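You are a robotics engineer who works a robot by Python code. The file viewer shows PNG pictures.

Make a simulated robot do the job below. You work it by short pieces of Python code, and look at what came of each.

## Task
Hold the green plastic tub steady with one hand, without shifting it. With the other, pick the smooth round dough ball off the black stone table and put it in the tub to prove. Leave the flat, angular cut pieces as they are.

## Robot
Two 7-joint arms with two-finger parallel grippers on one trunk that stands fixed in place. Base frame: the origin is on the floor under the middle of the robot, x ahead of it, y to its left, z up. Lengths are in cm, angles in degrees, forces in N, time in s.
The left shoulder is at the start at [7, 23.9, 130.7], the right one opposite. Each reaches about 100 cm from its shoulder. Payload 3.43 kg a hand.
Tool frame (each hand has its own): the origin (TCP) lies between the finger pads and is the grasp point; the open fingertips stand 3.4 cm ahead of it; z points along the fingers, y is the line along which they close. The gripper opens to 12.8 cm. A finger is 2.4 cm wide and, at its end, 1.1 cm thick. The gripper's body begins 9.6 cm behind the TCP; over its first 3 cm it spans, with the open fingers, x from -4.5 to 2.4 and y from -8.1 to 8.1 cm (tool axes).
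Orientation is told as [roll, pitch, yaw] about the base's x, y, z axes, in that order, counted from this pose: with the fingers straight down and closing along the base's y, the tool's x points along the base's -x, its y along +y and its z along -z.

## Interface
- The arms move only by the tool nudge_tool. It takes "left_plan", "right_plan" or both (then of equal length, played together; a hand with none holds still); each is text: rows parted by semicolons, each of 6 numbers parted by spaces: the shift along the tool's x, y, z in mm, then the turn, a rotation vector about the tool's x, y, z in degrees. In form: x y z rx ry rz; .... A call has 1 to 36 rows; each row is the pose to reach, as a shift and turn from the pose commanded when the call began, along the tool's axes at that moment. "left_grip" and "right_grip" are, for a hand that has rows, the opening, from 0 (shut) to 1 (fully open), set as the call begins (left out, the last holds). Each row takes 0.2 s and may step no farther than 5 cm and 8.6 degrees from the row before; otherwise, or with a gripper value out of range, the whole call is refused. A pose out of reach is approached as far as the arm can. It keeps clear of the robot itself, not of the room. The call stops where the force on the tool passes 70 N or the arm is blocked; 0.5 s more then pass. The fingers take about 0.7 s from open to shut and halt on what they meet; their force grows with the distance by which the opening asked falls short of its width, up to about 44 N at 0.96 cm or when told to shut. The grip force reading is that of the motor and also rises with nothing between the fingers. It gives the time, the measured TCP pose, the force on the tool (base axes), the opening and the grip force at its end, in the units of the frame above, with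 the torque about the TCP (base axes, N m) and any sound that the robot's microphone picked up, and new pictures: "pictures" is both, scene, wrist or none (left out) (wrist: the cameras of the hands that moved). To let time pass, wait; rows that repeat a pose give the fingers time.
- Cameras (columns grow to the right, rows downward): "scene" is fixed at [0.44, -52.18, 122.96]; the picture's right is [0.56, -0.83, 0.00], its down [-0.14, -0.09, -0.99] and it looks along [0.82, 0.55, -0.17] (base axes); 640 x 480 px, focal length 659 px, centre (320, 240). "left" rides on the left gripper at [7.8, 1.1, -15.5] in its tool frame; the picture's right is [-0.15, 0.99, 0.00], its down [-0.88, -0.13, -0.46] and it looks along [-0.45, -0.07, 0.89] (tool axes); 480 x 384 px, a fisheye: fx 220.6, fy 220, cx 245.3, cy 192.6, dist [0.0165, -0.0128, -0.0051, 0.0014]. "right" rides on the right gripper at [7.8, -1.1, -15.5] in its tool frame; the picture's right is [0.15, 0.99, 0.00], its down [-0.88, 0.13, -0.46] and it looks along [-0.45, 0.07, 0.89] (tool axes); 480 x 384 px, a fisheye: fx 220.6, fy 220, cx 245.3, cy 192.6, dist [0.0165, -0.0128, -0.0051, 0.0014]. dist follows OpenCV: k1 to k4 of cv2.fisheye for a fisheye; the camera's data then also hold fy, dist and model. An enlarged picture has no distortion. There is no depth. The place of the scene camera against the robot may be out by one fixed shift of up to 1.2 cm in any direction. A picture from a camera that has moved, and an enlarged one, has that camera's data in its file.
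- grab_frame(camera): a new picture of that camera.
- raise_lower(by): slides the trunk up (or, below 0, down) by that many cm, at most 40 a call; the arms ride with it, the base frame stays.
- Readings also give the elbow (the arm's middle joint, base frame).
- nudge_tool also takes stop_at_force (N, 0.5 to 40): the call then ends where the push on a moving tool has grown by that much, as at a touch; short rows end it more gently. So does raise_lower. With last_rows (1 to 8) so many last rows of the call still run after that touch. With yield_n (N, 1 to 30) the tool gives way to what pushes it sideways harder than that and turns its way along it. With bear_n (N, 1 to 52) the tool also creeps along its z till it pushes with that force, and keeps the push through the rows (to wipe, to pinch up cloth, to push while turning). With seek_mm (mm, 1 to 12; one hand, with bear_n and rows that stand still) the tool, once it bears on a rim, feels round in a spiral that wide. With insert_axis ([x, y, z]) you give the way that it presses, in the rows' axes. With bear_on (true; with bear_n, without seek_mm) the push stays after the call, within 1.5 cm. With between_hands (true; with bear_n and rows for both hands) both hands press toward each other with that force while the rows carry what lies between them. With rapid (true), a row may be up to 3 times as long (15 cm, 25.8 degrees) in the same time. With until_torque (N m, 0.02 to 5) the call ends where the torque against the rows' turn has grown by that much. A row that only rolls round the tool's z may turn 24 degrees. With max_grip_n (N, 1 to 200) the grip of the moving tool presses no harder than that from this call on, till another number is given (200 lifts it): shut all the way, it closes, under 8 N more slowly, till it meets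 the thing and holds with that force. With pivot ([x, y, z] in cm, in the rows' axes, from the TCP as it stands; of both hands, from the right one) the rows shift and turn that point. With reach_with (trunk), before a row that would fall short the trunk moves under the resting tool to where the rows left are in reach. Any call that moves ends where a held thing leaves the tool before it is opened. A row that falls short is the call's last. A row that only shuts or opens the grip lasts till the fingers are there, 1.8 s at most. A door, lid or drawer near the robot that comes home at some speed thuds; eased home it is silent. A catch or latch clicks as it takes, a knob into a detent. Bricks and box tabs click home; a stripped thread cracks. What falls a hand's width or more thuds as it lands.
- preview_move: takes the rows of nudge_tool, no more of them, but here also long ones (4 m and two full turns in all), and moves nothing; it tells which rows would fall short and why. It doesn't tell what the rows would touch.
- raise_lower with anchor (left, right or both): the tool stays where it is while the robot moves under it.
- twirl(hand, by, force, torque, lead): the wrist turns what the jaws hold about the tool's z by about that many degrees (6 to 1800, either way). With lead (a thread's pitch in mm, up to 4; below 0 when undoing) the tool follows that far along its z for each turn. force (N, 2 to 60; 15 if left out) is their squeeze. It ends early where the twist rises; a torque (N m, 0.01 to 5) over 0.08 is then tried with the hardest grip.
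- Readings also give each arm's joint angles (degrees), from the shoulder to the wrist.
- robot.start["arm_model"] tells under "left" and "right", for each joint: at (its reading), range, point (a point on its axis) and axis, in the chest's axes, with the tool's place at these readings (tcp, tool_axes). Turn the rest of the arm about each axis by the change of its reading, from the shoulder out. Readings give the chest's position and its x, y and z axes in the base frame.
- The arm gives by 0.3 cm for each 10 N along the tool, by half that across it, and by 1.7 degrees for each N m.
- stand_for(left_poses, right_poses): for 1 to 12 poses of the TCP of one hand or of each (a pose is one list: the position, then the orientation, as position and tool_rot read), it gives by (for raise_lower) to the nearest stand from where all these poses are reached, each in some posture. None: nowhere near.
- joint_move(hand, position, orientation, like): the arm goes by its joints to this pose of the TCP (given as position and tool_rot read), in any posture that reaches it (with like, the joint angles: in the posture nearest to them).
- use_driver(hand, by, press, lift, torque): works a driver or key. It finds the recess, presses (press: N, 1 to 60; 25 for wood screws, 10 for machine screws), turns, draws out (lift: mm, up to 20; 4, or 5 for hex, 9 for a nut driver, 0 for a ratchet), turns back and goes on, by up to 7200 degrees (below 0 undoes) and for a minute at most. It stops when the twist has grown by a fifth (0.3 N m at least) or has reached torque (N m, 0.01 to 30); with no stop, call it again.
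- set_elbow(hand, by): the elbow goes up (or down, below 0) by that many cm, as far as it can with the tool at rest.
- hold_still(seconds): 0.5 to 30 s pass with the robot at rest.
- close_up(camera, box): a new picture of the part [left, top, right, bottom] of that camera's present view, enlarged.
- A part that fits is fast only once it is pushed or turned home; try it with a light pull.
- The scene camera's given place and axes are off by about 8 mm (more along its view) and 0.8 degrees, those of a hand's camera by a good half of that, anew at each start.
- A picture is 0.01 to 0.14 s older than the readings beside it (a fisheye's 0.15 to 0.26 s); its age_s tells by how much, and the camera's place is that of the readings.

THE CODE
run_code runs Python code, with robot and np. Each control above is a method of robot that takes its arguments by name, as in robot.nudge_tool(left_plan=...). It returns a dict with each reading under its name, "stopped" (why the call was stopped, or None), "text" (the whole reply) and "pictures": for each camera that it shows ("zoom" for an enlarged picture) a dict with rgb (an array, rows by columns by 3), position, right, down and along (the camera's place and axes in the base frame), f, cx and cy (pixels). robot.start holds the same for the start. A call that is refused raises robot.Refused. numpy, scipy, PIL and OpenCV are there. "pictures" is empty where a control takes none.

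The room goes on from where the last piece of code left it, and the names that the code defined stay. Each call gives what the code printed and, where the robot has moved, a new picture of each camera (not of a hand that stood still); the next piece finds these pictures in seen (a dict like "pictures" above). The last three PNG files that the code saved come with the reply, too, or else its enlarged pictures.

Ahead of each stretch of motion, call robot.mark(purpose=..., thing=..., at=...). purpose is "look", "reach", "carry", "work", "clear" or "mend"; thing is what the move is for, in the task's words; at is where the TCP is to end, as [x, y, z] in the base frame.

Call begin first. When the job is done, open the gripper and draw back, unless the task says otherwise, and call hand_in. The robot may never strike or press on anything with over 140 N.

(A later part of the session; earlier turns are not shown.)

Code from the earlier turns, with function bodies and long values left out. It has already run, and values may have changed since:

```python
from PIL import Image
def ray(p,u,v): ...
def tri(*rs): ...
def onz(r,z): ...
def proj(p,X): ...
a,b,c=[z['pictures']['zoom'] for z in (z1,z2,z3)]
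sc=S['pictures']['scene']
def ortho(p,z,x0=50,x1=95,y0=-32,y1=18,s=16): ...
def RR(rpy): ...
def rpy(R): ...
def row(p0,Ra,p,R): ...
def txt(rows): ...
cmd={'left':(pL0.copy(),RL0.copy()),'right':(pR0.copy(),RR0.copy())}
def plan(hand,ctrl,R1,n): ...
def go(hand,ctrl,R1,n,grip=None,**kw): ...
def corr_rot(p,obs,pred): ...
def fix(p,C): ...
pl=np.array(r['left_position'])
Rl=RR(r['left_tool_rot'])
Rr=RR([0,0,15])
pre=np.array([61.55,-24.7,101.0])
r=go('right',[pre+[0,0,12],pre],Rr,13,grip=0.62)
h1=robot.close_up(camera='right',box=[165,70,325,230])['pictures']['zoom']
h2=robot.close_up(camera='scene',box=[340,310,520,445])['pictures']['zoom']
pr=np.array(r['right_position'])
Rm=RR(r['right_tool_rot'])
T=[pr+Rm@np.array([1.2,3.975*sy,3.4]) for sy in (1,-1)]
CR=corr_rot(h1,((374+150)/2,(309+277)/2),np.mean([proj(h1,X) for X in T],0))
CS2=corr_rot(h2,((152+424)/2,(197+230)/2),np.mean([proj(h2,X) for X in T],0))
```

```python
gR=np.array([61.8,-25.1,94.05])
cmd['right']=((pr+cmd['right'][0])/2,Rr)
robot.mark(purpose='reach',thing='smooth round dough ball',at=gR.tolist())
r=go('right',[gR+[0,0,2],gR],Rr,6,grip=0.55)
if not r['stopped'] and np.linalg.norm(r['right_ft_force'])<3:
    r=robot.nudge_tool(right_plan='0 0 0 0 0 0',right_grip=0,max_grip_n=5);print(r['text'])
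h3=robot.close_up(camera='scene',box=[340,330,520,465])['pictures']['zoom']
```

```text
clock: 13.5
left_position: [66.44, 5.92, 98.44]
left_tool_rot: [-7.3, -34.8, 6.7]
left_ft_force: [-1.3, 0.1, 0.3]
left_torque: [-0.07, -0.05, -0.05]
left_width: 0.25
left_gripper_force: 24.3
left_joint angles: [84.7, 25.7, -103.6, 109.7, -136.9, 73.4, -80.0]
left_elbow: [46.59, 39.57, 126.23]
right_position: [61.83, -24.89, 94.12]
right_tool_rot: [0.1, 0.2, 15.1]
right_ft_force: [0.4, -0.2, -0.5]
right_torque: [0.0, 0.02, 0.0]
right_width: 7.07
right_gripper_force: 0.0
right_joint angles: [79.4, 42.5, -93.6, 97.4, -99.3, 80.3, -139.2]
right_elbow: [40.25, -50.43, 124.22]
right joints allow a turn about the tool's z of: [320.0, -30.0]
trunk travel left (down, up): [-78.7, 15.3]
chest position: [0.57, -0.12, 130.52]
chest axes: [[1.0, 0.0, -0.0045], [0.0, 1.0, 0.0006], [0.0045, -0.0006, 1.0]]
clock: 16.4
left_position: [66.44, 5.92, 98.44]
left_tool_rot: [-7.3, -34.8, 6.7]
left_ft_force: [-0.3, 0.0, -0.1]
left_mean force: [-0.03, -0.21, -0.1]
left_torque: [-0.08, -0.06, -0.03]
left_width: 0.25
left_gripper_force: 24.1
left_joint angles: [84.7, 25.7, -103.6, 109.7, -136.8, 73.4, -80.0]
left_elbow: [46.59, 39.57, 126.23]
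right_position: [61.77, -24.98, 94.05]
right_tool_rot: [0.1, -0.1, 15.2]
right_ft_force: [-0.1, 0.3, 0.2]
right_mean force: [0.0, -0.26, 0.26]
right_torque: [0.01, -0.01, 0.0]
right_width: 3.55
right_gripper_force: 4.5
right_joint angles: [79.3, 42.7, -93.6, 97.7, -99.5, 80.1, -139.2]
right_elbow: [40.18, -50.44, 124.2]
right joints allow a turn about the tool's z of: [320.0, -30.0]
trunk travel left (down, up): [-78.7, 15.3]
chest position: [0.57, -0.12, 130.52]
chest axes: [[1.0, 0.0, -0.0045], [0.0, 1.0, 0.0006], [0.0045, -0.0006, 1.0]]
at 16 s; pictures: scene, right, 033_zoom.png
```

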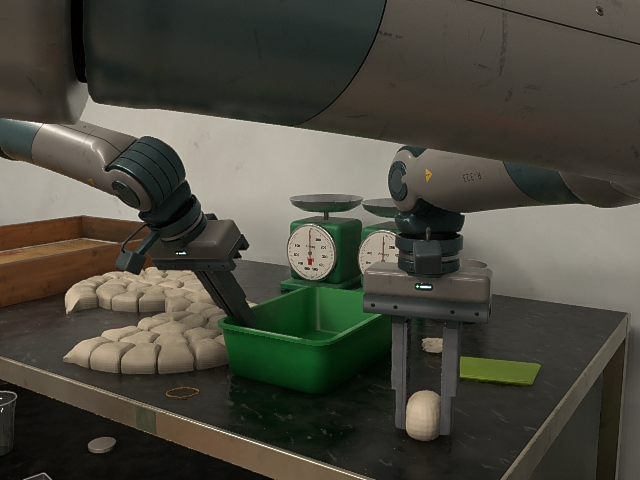

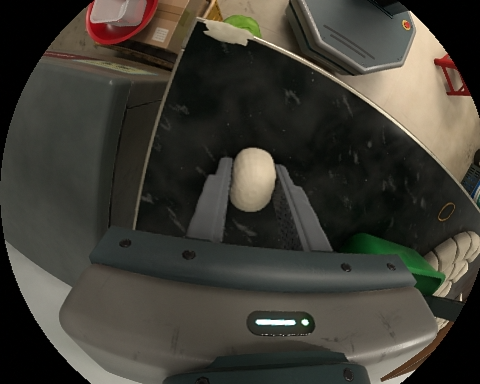

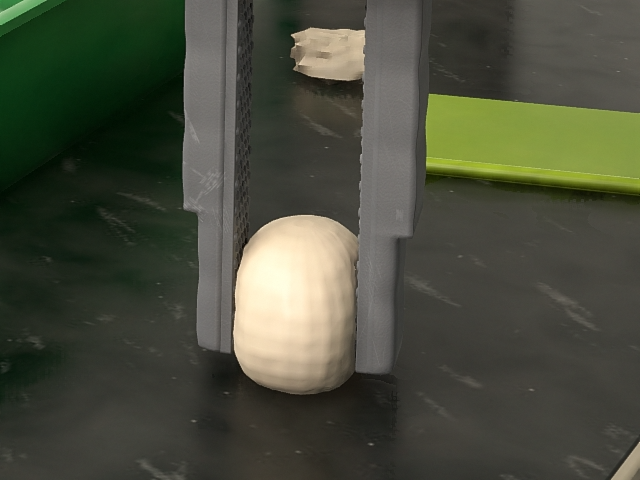

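```python
cmd['right']=(np.array(r['right_position']),Rr)
p0=cmd['right'][0];dst=np.array([75.8,-3.0,94.55])
ctrl=[p0+[0,0,10],p0+[0,0,16],dst+[0,0,15],dst+[0,0,10],dst]
rows,pts=plan('right',ctrl,Rr,20);print(pts.round(1))
print(robot.preview_move(right_plan=txt(rows))['text'])
```

```text
[[ 61.8 -25.   94.3]
 [ 61.8 -25.   95.1]
 [ 61.8 -25.   96.4]
 [ 61.9 -24.8  98.1]
 [ 62.1 -24.5 100.2]
 [ 62.7 -23.6 102.5]
 [ 63.7 -21.9 104.6]
 [ 65.2 -19.6 106. ]
 [ 66.9 -16.9 106.8]
 [ 68.7 -14.1 107.1]
 [ 70.5 -11.3 106.9]
 [ 72.2  -8.7 106.2]
 [ 73.7  -6.3 104.9]
 [ 74.8  -4.5 103. ]
 [ 75.5  -3.5 100.7]
 [ 75.7  -3.1  98.6]
 [ 75.8  -3.   96.9]
 [ 75.8  -3.   95.6]
 [ 75.8  -3.   94.8]
 [ 75.8  -3.   94.6]]
every row is in reach
at 16 s; pictures: scene
```

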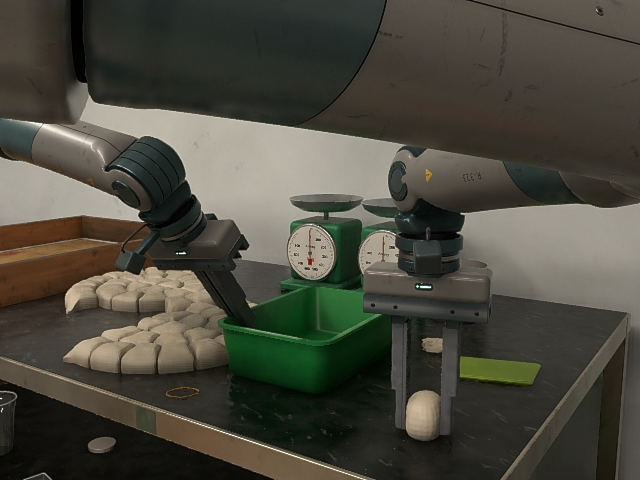

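```python
robot.mark(purpose='carry',thing='smooth round dough ball',at=dst.tolist())
r=go('right',ctrl,Rr,20,max_grip_n=3.2)
h4=robot.close_up(camera='right',box=[165,100,345,280])['pictures']['zoom']
h5=robot.close_up(camera='scene',box=[200,260,480,470])['pictures']['zoom']
```

```text
clock: 20.7
left_position: [66.6, 5.92, 98.45]
left_tool_rot: [-7.3, -34.8, 6.8]
left_ft_force: [-0.2, 0.8, 0.2]
left_torque: [-0.02, 0.01, -0.05]
left_width: 0.25
left_gripper_force: 24.3
left_joint angles: [84.7, 25.6, -103.6, 109.7, -136.8, 73.5, -80.0]
left_elbow: [46.79, 39.7, 126.42]
right_position: [75.81, -2.92, 94.62]
right_tool_rot: [-0.2, 0.0, 15.2]
right_ft_force: [0.5, 0.8, 1.5]
right_torque: [0.0, -0.01, -0.02]
right_width: 3.0
right_gripper_force: 3.3
right_joint angles: [80.7, 4.6, -91.6, 48.9, -95.8, 81.9, -150.3]
right_elbow: [49.28, -24.01, 123.58]
right joints allow a turn about the tool's z of: [320.0, -20.0]
trunk travel left (down, up): [-78.7, 15.3]
chest position: [0.64, 0.06, 130.5]
chest axes: [[1.0, 0.0, -0.0049], [0.0, 1.0, -0.0005], [0.0049, 0.0005, 1.0]]
at 21 s; pictures: scene, right, 038_zoom.png, 039_zoom.png
```

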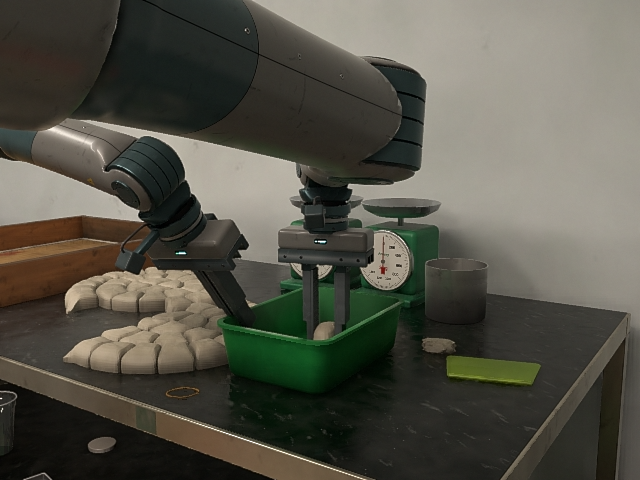

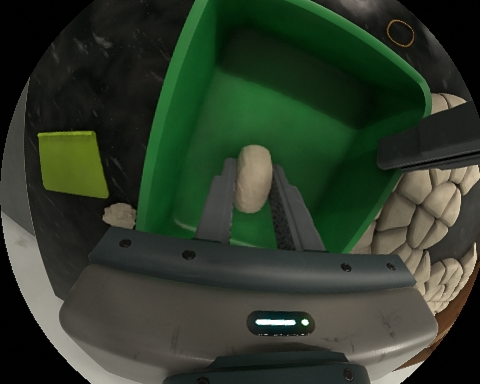

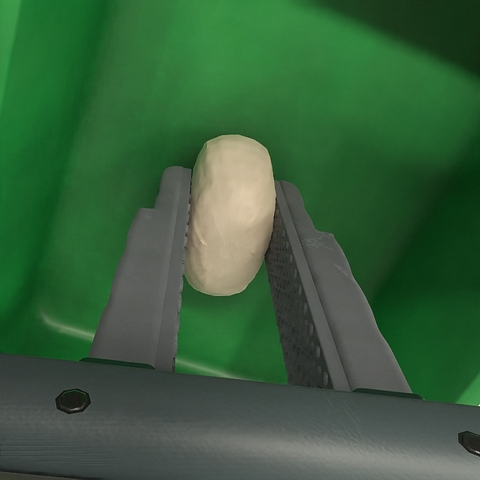

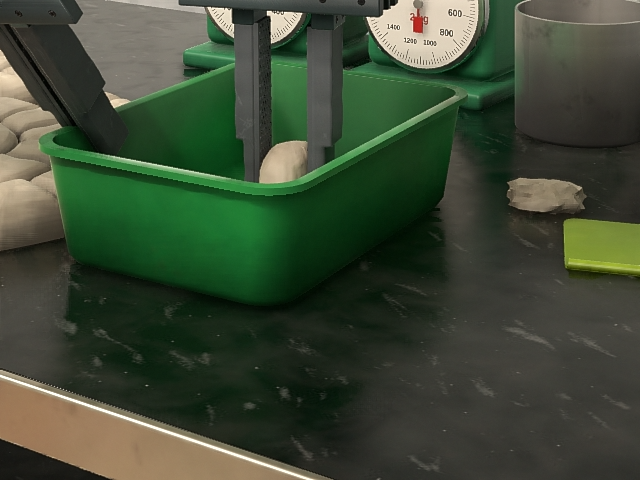

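```python
robot.mark(purpose='clear',thing='smooth round dough ball',at=dst.tolist())
r=robot.nudge_tool(right_plan='0 0 0 0 0 0',right_grip=0.55);print(r['text'])
h4=robot.close_up(camera='right',box=[165,100,345,280])['pictures']['zoom']
h5=robot.close_up(camera='scene',box=[280,290,380,365])['pictures']['zoom']
```

```text
clock: 22.0
left_position: [66.6, 5.92, 98.45]
left_tool_rot: [-7.3, -34.8, 6.8]
left_ft_force: [0.3, -0.2, 0.8]
left_mean force: [0.03, 0.28, 0.28]
left_torque: [-0.06, 0.11, -0.08]
left_width: 0.25
left_gripper_force: 24.2
left_joint angles: [84.8, 25.6, -103.6, 109.7, -136.8, 73.5, -80.0]
left_elbow: [46.79, 39.7, 126.42]
right_position: [75.82, -3.08, 94.61]
right_tool_rot: [-0.2, 0.0, 15.2]
right_ft_force: [-0.2, -0.3, 0.9]
right_mean force: [-0.25, 0.13, 0.38]
right_torque: [-0.02, 0.01, -0.03]
right_width: 7.02
right_gripper_force: 0.1
right_joint angles: [80.6, 4.7, -91.7, 49.0, -95.9, 81.9, -150.3]
right_elbow: [49.54, -24.41, 123.43]
right joints allow a turn about the tool's z of: [320.0, -20.0]
trunk travel left (down, up): [-78.7, 15.3]
chest position: [0.65, 0.06, 130.5]
chest axes: [[1.0, 0.0, -0.005], [0.0, 1.0, -0.0005], [0.005, 0.0005, 1.0]]
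at 22 s; pictures: scene, right, 042_zoom.png, 043_zoom.png
```

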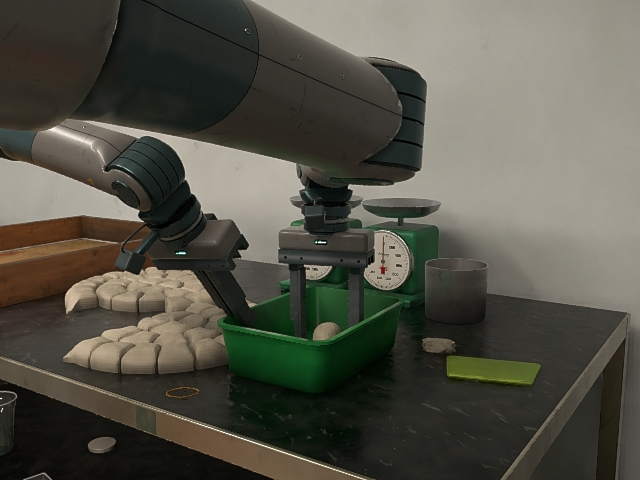

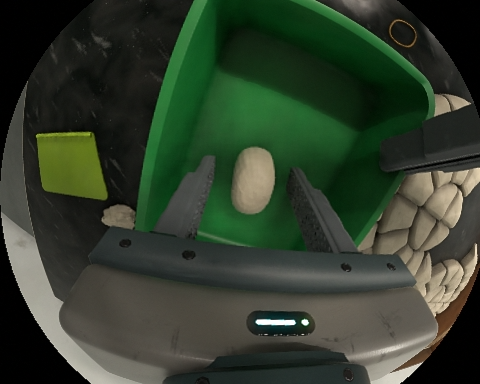

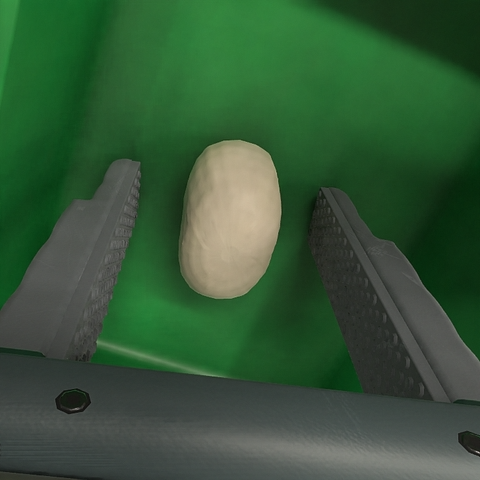

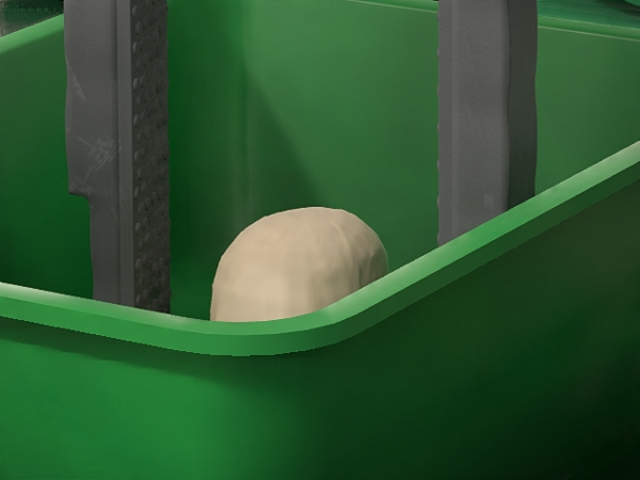

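```python
p0=cmd['right'][0];back=np.array([66,-22,114.])
robot.mark(purpose='clear',thing='smooth round dough ball',at=back.tolist())
r=go('right',[p0+[0,0,11],p0+[0,0,18],back],Rr,12)
u,v=proj(robot.grab_frame(camera='right')['pictures']['right'],[75.8,-3,92.7]);print(u,v)
h6=robot.close_up(camera='left',box=[110,130,230,250])['pictures']['zoom']
h5=robot.close_up(camera='scene',box=[280,290,380,365])['pictures']['zoom']
```

```text
clock: 25.6
left_position: [66.47, 5.83, 98.49]
left_tool_rot: [-7.3, -34.8, 6.8]
left_ft_force: [0.2, 1.1, 0.1]
left_torque: [-0.06, -0.02, 0.02]
left_width: 0.25
left_gripper_force: 24.2
left_joint angles: [84.7, 25.6, -103.5, 109.6, -136.8, 73.5, -80.0]
left_elbow: [46.79, 39.7, 126.42]
right_position: [66.07, -21.96, 114.04]
right_tool_rot: [-0.1, 0.0, 15.2]
right_ft_force: [0.7, 0.1, 0.7]
right_torque: [0.0, 0.03, 0.01]
right_width: 7.02
right_gripper_force: 0.1
right_joint angles: [94.2, 36.8, -85.2, 90.6, -86.9, 97.2, -141.0]
right_elbow: [43.27, -47.04, 133.66]
right joints allow a turn about the tool's z of: [310.0, -30.0]
trunk travel left (down, up): [-78.7, 15.3]
chest position: [0.59, -0.06, 130.65]
chest axes: [[1.0, 0.0, -0.0047], [0.0, 1.0, 0.0005], [0.0047, -0.0005, 1.0]]
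310.854000370918 216.62491889204549
at 26 s; pictures: scene, right, 047_zoom.png, 048_zoom.png
```

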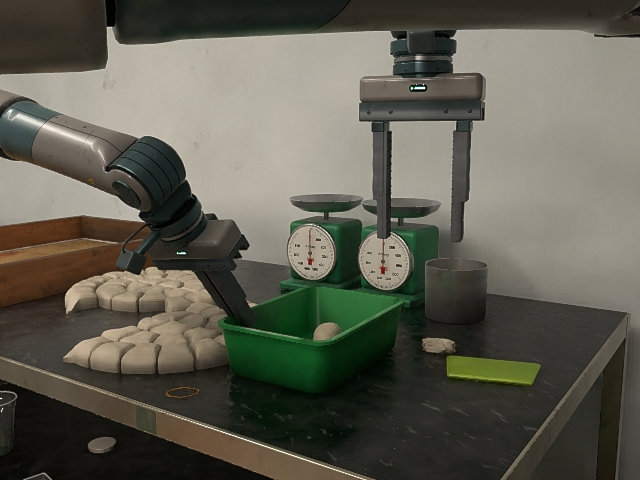

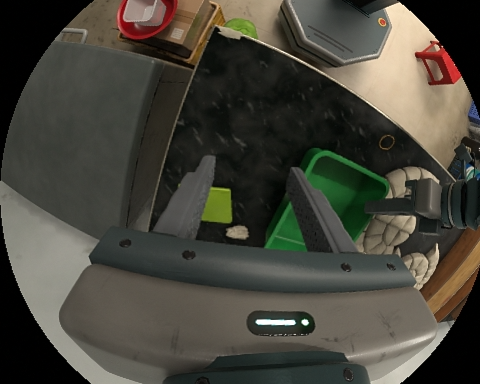

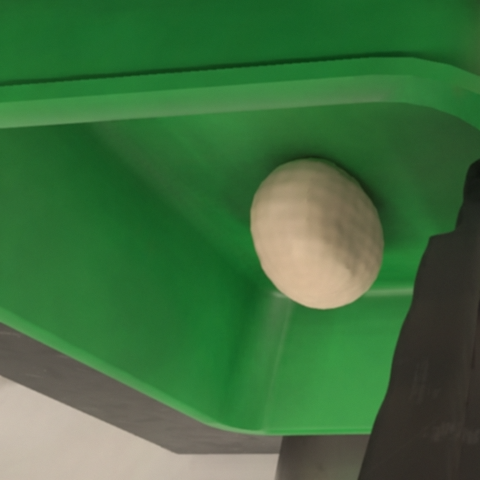

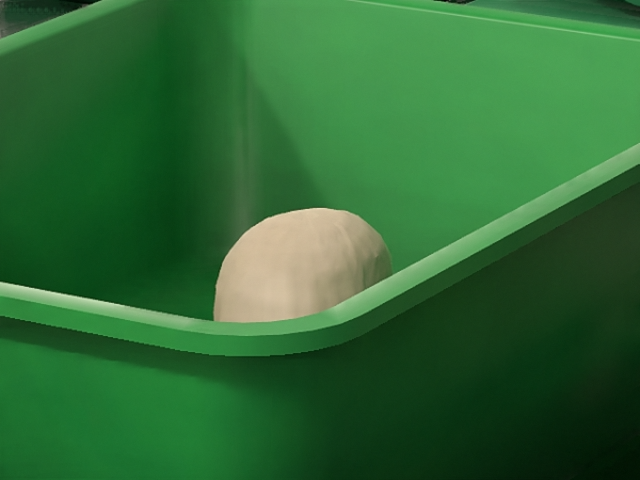

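```python
pl=np.array(r['left_position']);Rl=RR(r['left_tool_rot']);cmd['left']=(pl,Rl)
backL=np.array([58,11,113.])
robot.mark(purpose='clear',thing='green plastic tub',at=backL.tolist())
r=robot.nudge_tool(left_plan='0 0 0 0 0 0',left_grip=0.3);print(r['left_width'],r['stopped'])
if r['left_width']>3:
    r=go('left',[pl-8*Rl[:,2],backL],Rl,9)
k1=robot.close_up(camera='scene',box=[200,260,480,470])['pictures']['zoom']
k2=robot.grab_frame(camera='scene')['pictures']['scene']
Image.fromarray((k1['rgb']//2+a['rgb']//2).astype('uint8')).save('blend1.png')
Image.fromarray((k2['rgb']//2+sc['rgb']//2).astype('uint8')[170:]).resize((1280,620)).save('blend2.png')
```

```text
3.82 None
clock: 28.5
left_position: [58.09, 10.99, 113.11]
left_tool_rot: [-7.3, -34.7, 6.8]
left_ft_force: [-0.1, -0.4, 0.1]
left_torque: [-0.02, 0.0, -0.02]
left_width: 3.82
left_gripper_force: 0.0
left_joint angles: [98.3, 35.3, -96.7, 130.8, -121.9, 84.7, -77.0]
left_elbow: [43.56, 46.07, 135.42]
right_position: [66.12, -21.93, 114.04]
right_tool_rot: [-0.1, 0.0, 15.2]
right_ft_force: [-0.4, -0.8, 0.3]
right_torque: [0.0, 0.0, 0.0]
right_width: 7.02
right_gripper_force: 0.1
right_joint angles: [94.1, 36.8, -85.2, 90.5, -87.0, 97.1, -141.2]
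right_elbow: [43.17, -47.09, 133.71]
left joints allow a turn about the tool's z of: [120.0, -270.0]
trunk travel left (down, up): [-78.7, 15.3]
chest position: [0.55, -0.02, 130.7]
chest axes: [[1.0, 0.0, -0.0044], [0.0, 1.0, 0.0002], [0.0044, -0.0002, 1.0]]
at 28 s; pictures: scene, left, blend1.png, blend2.png
```

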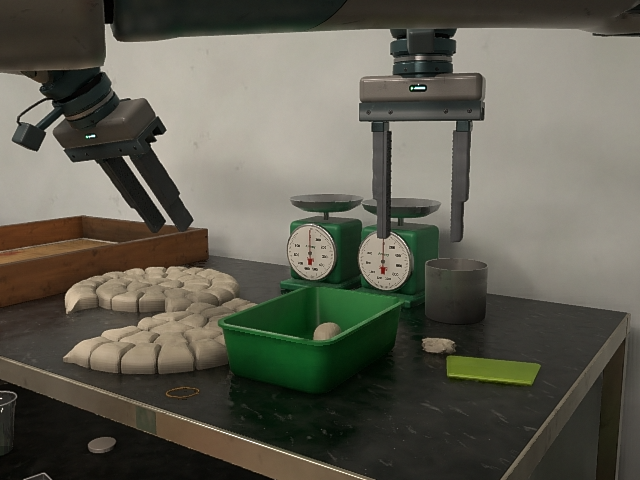

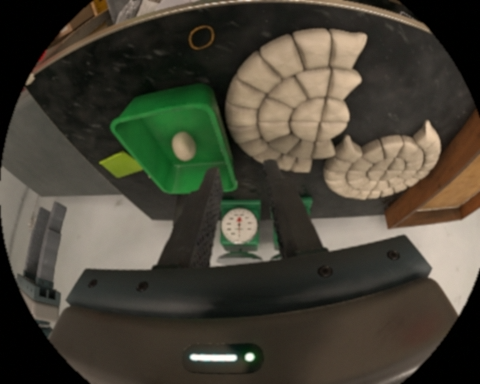

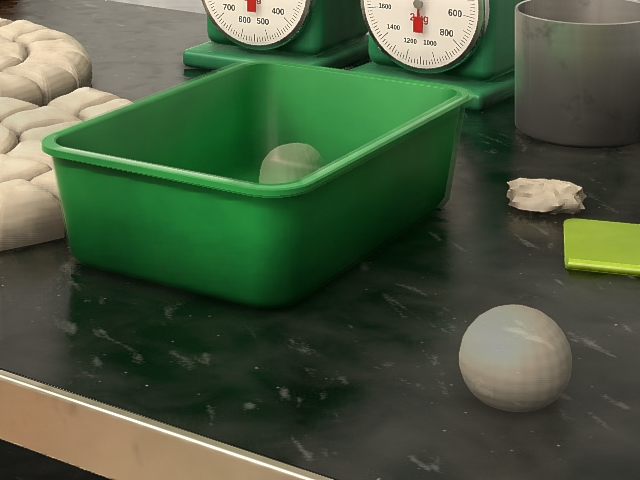

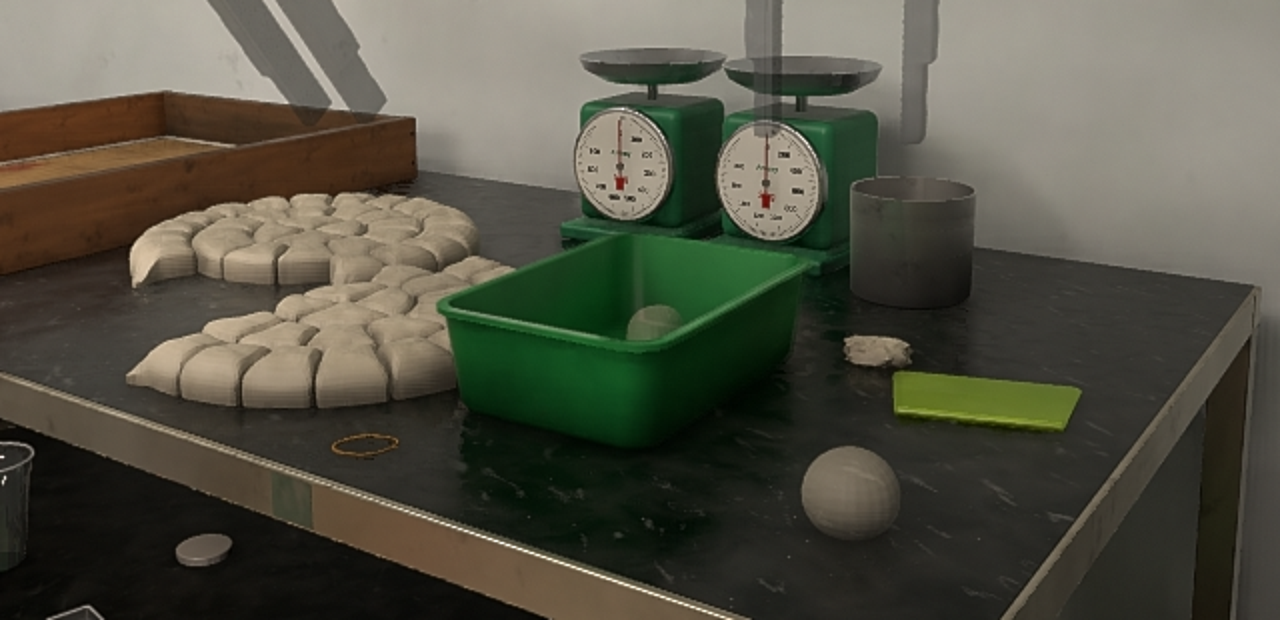

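Request:
hand_in()

```text
Handed in.
```

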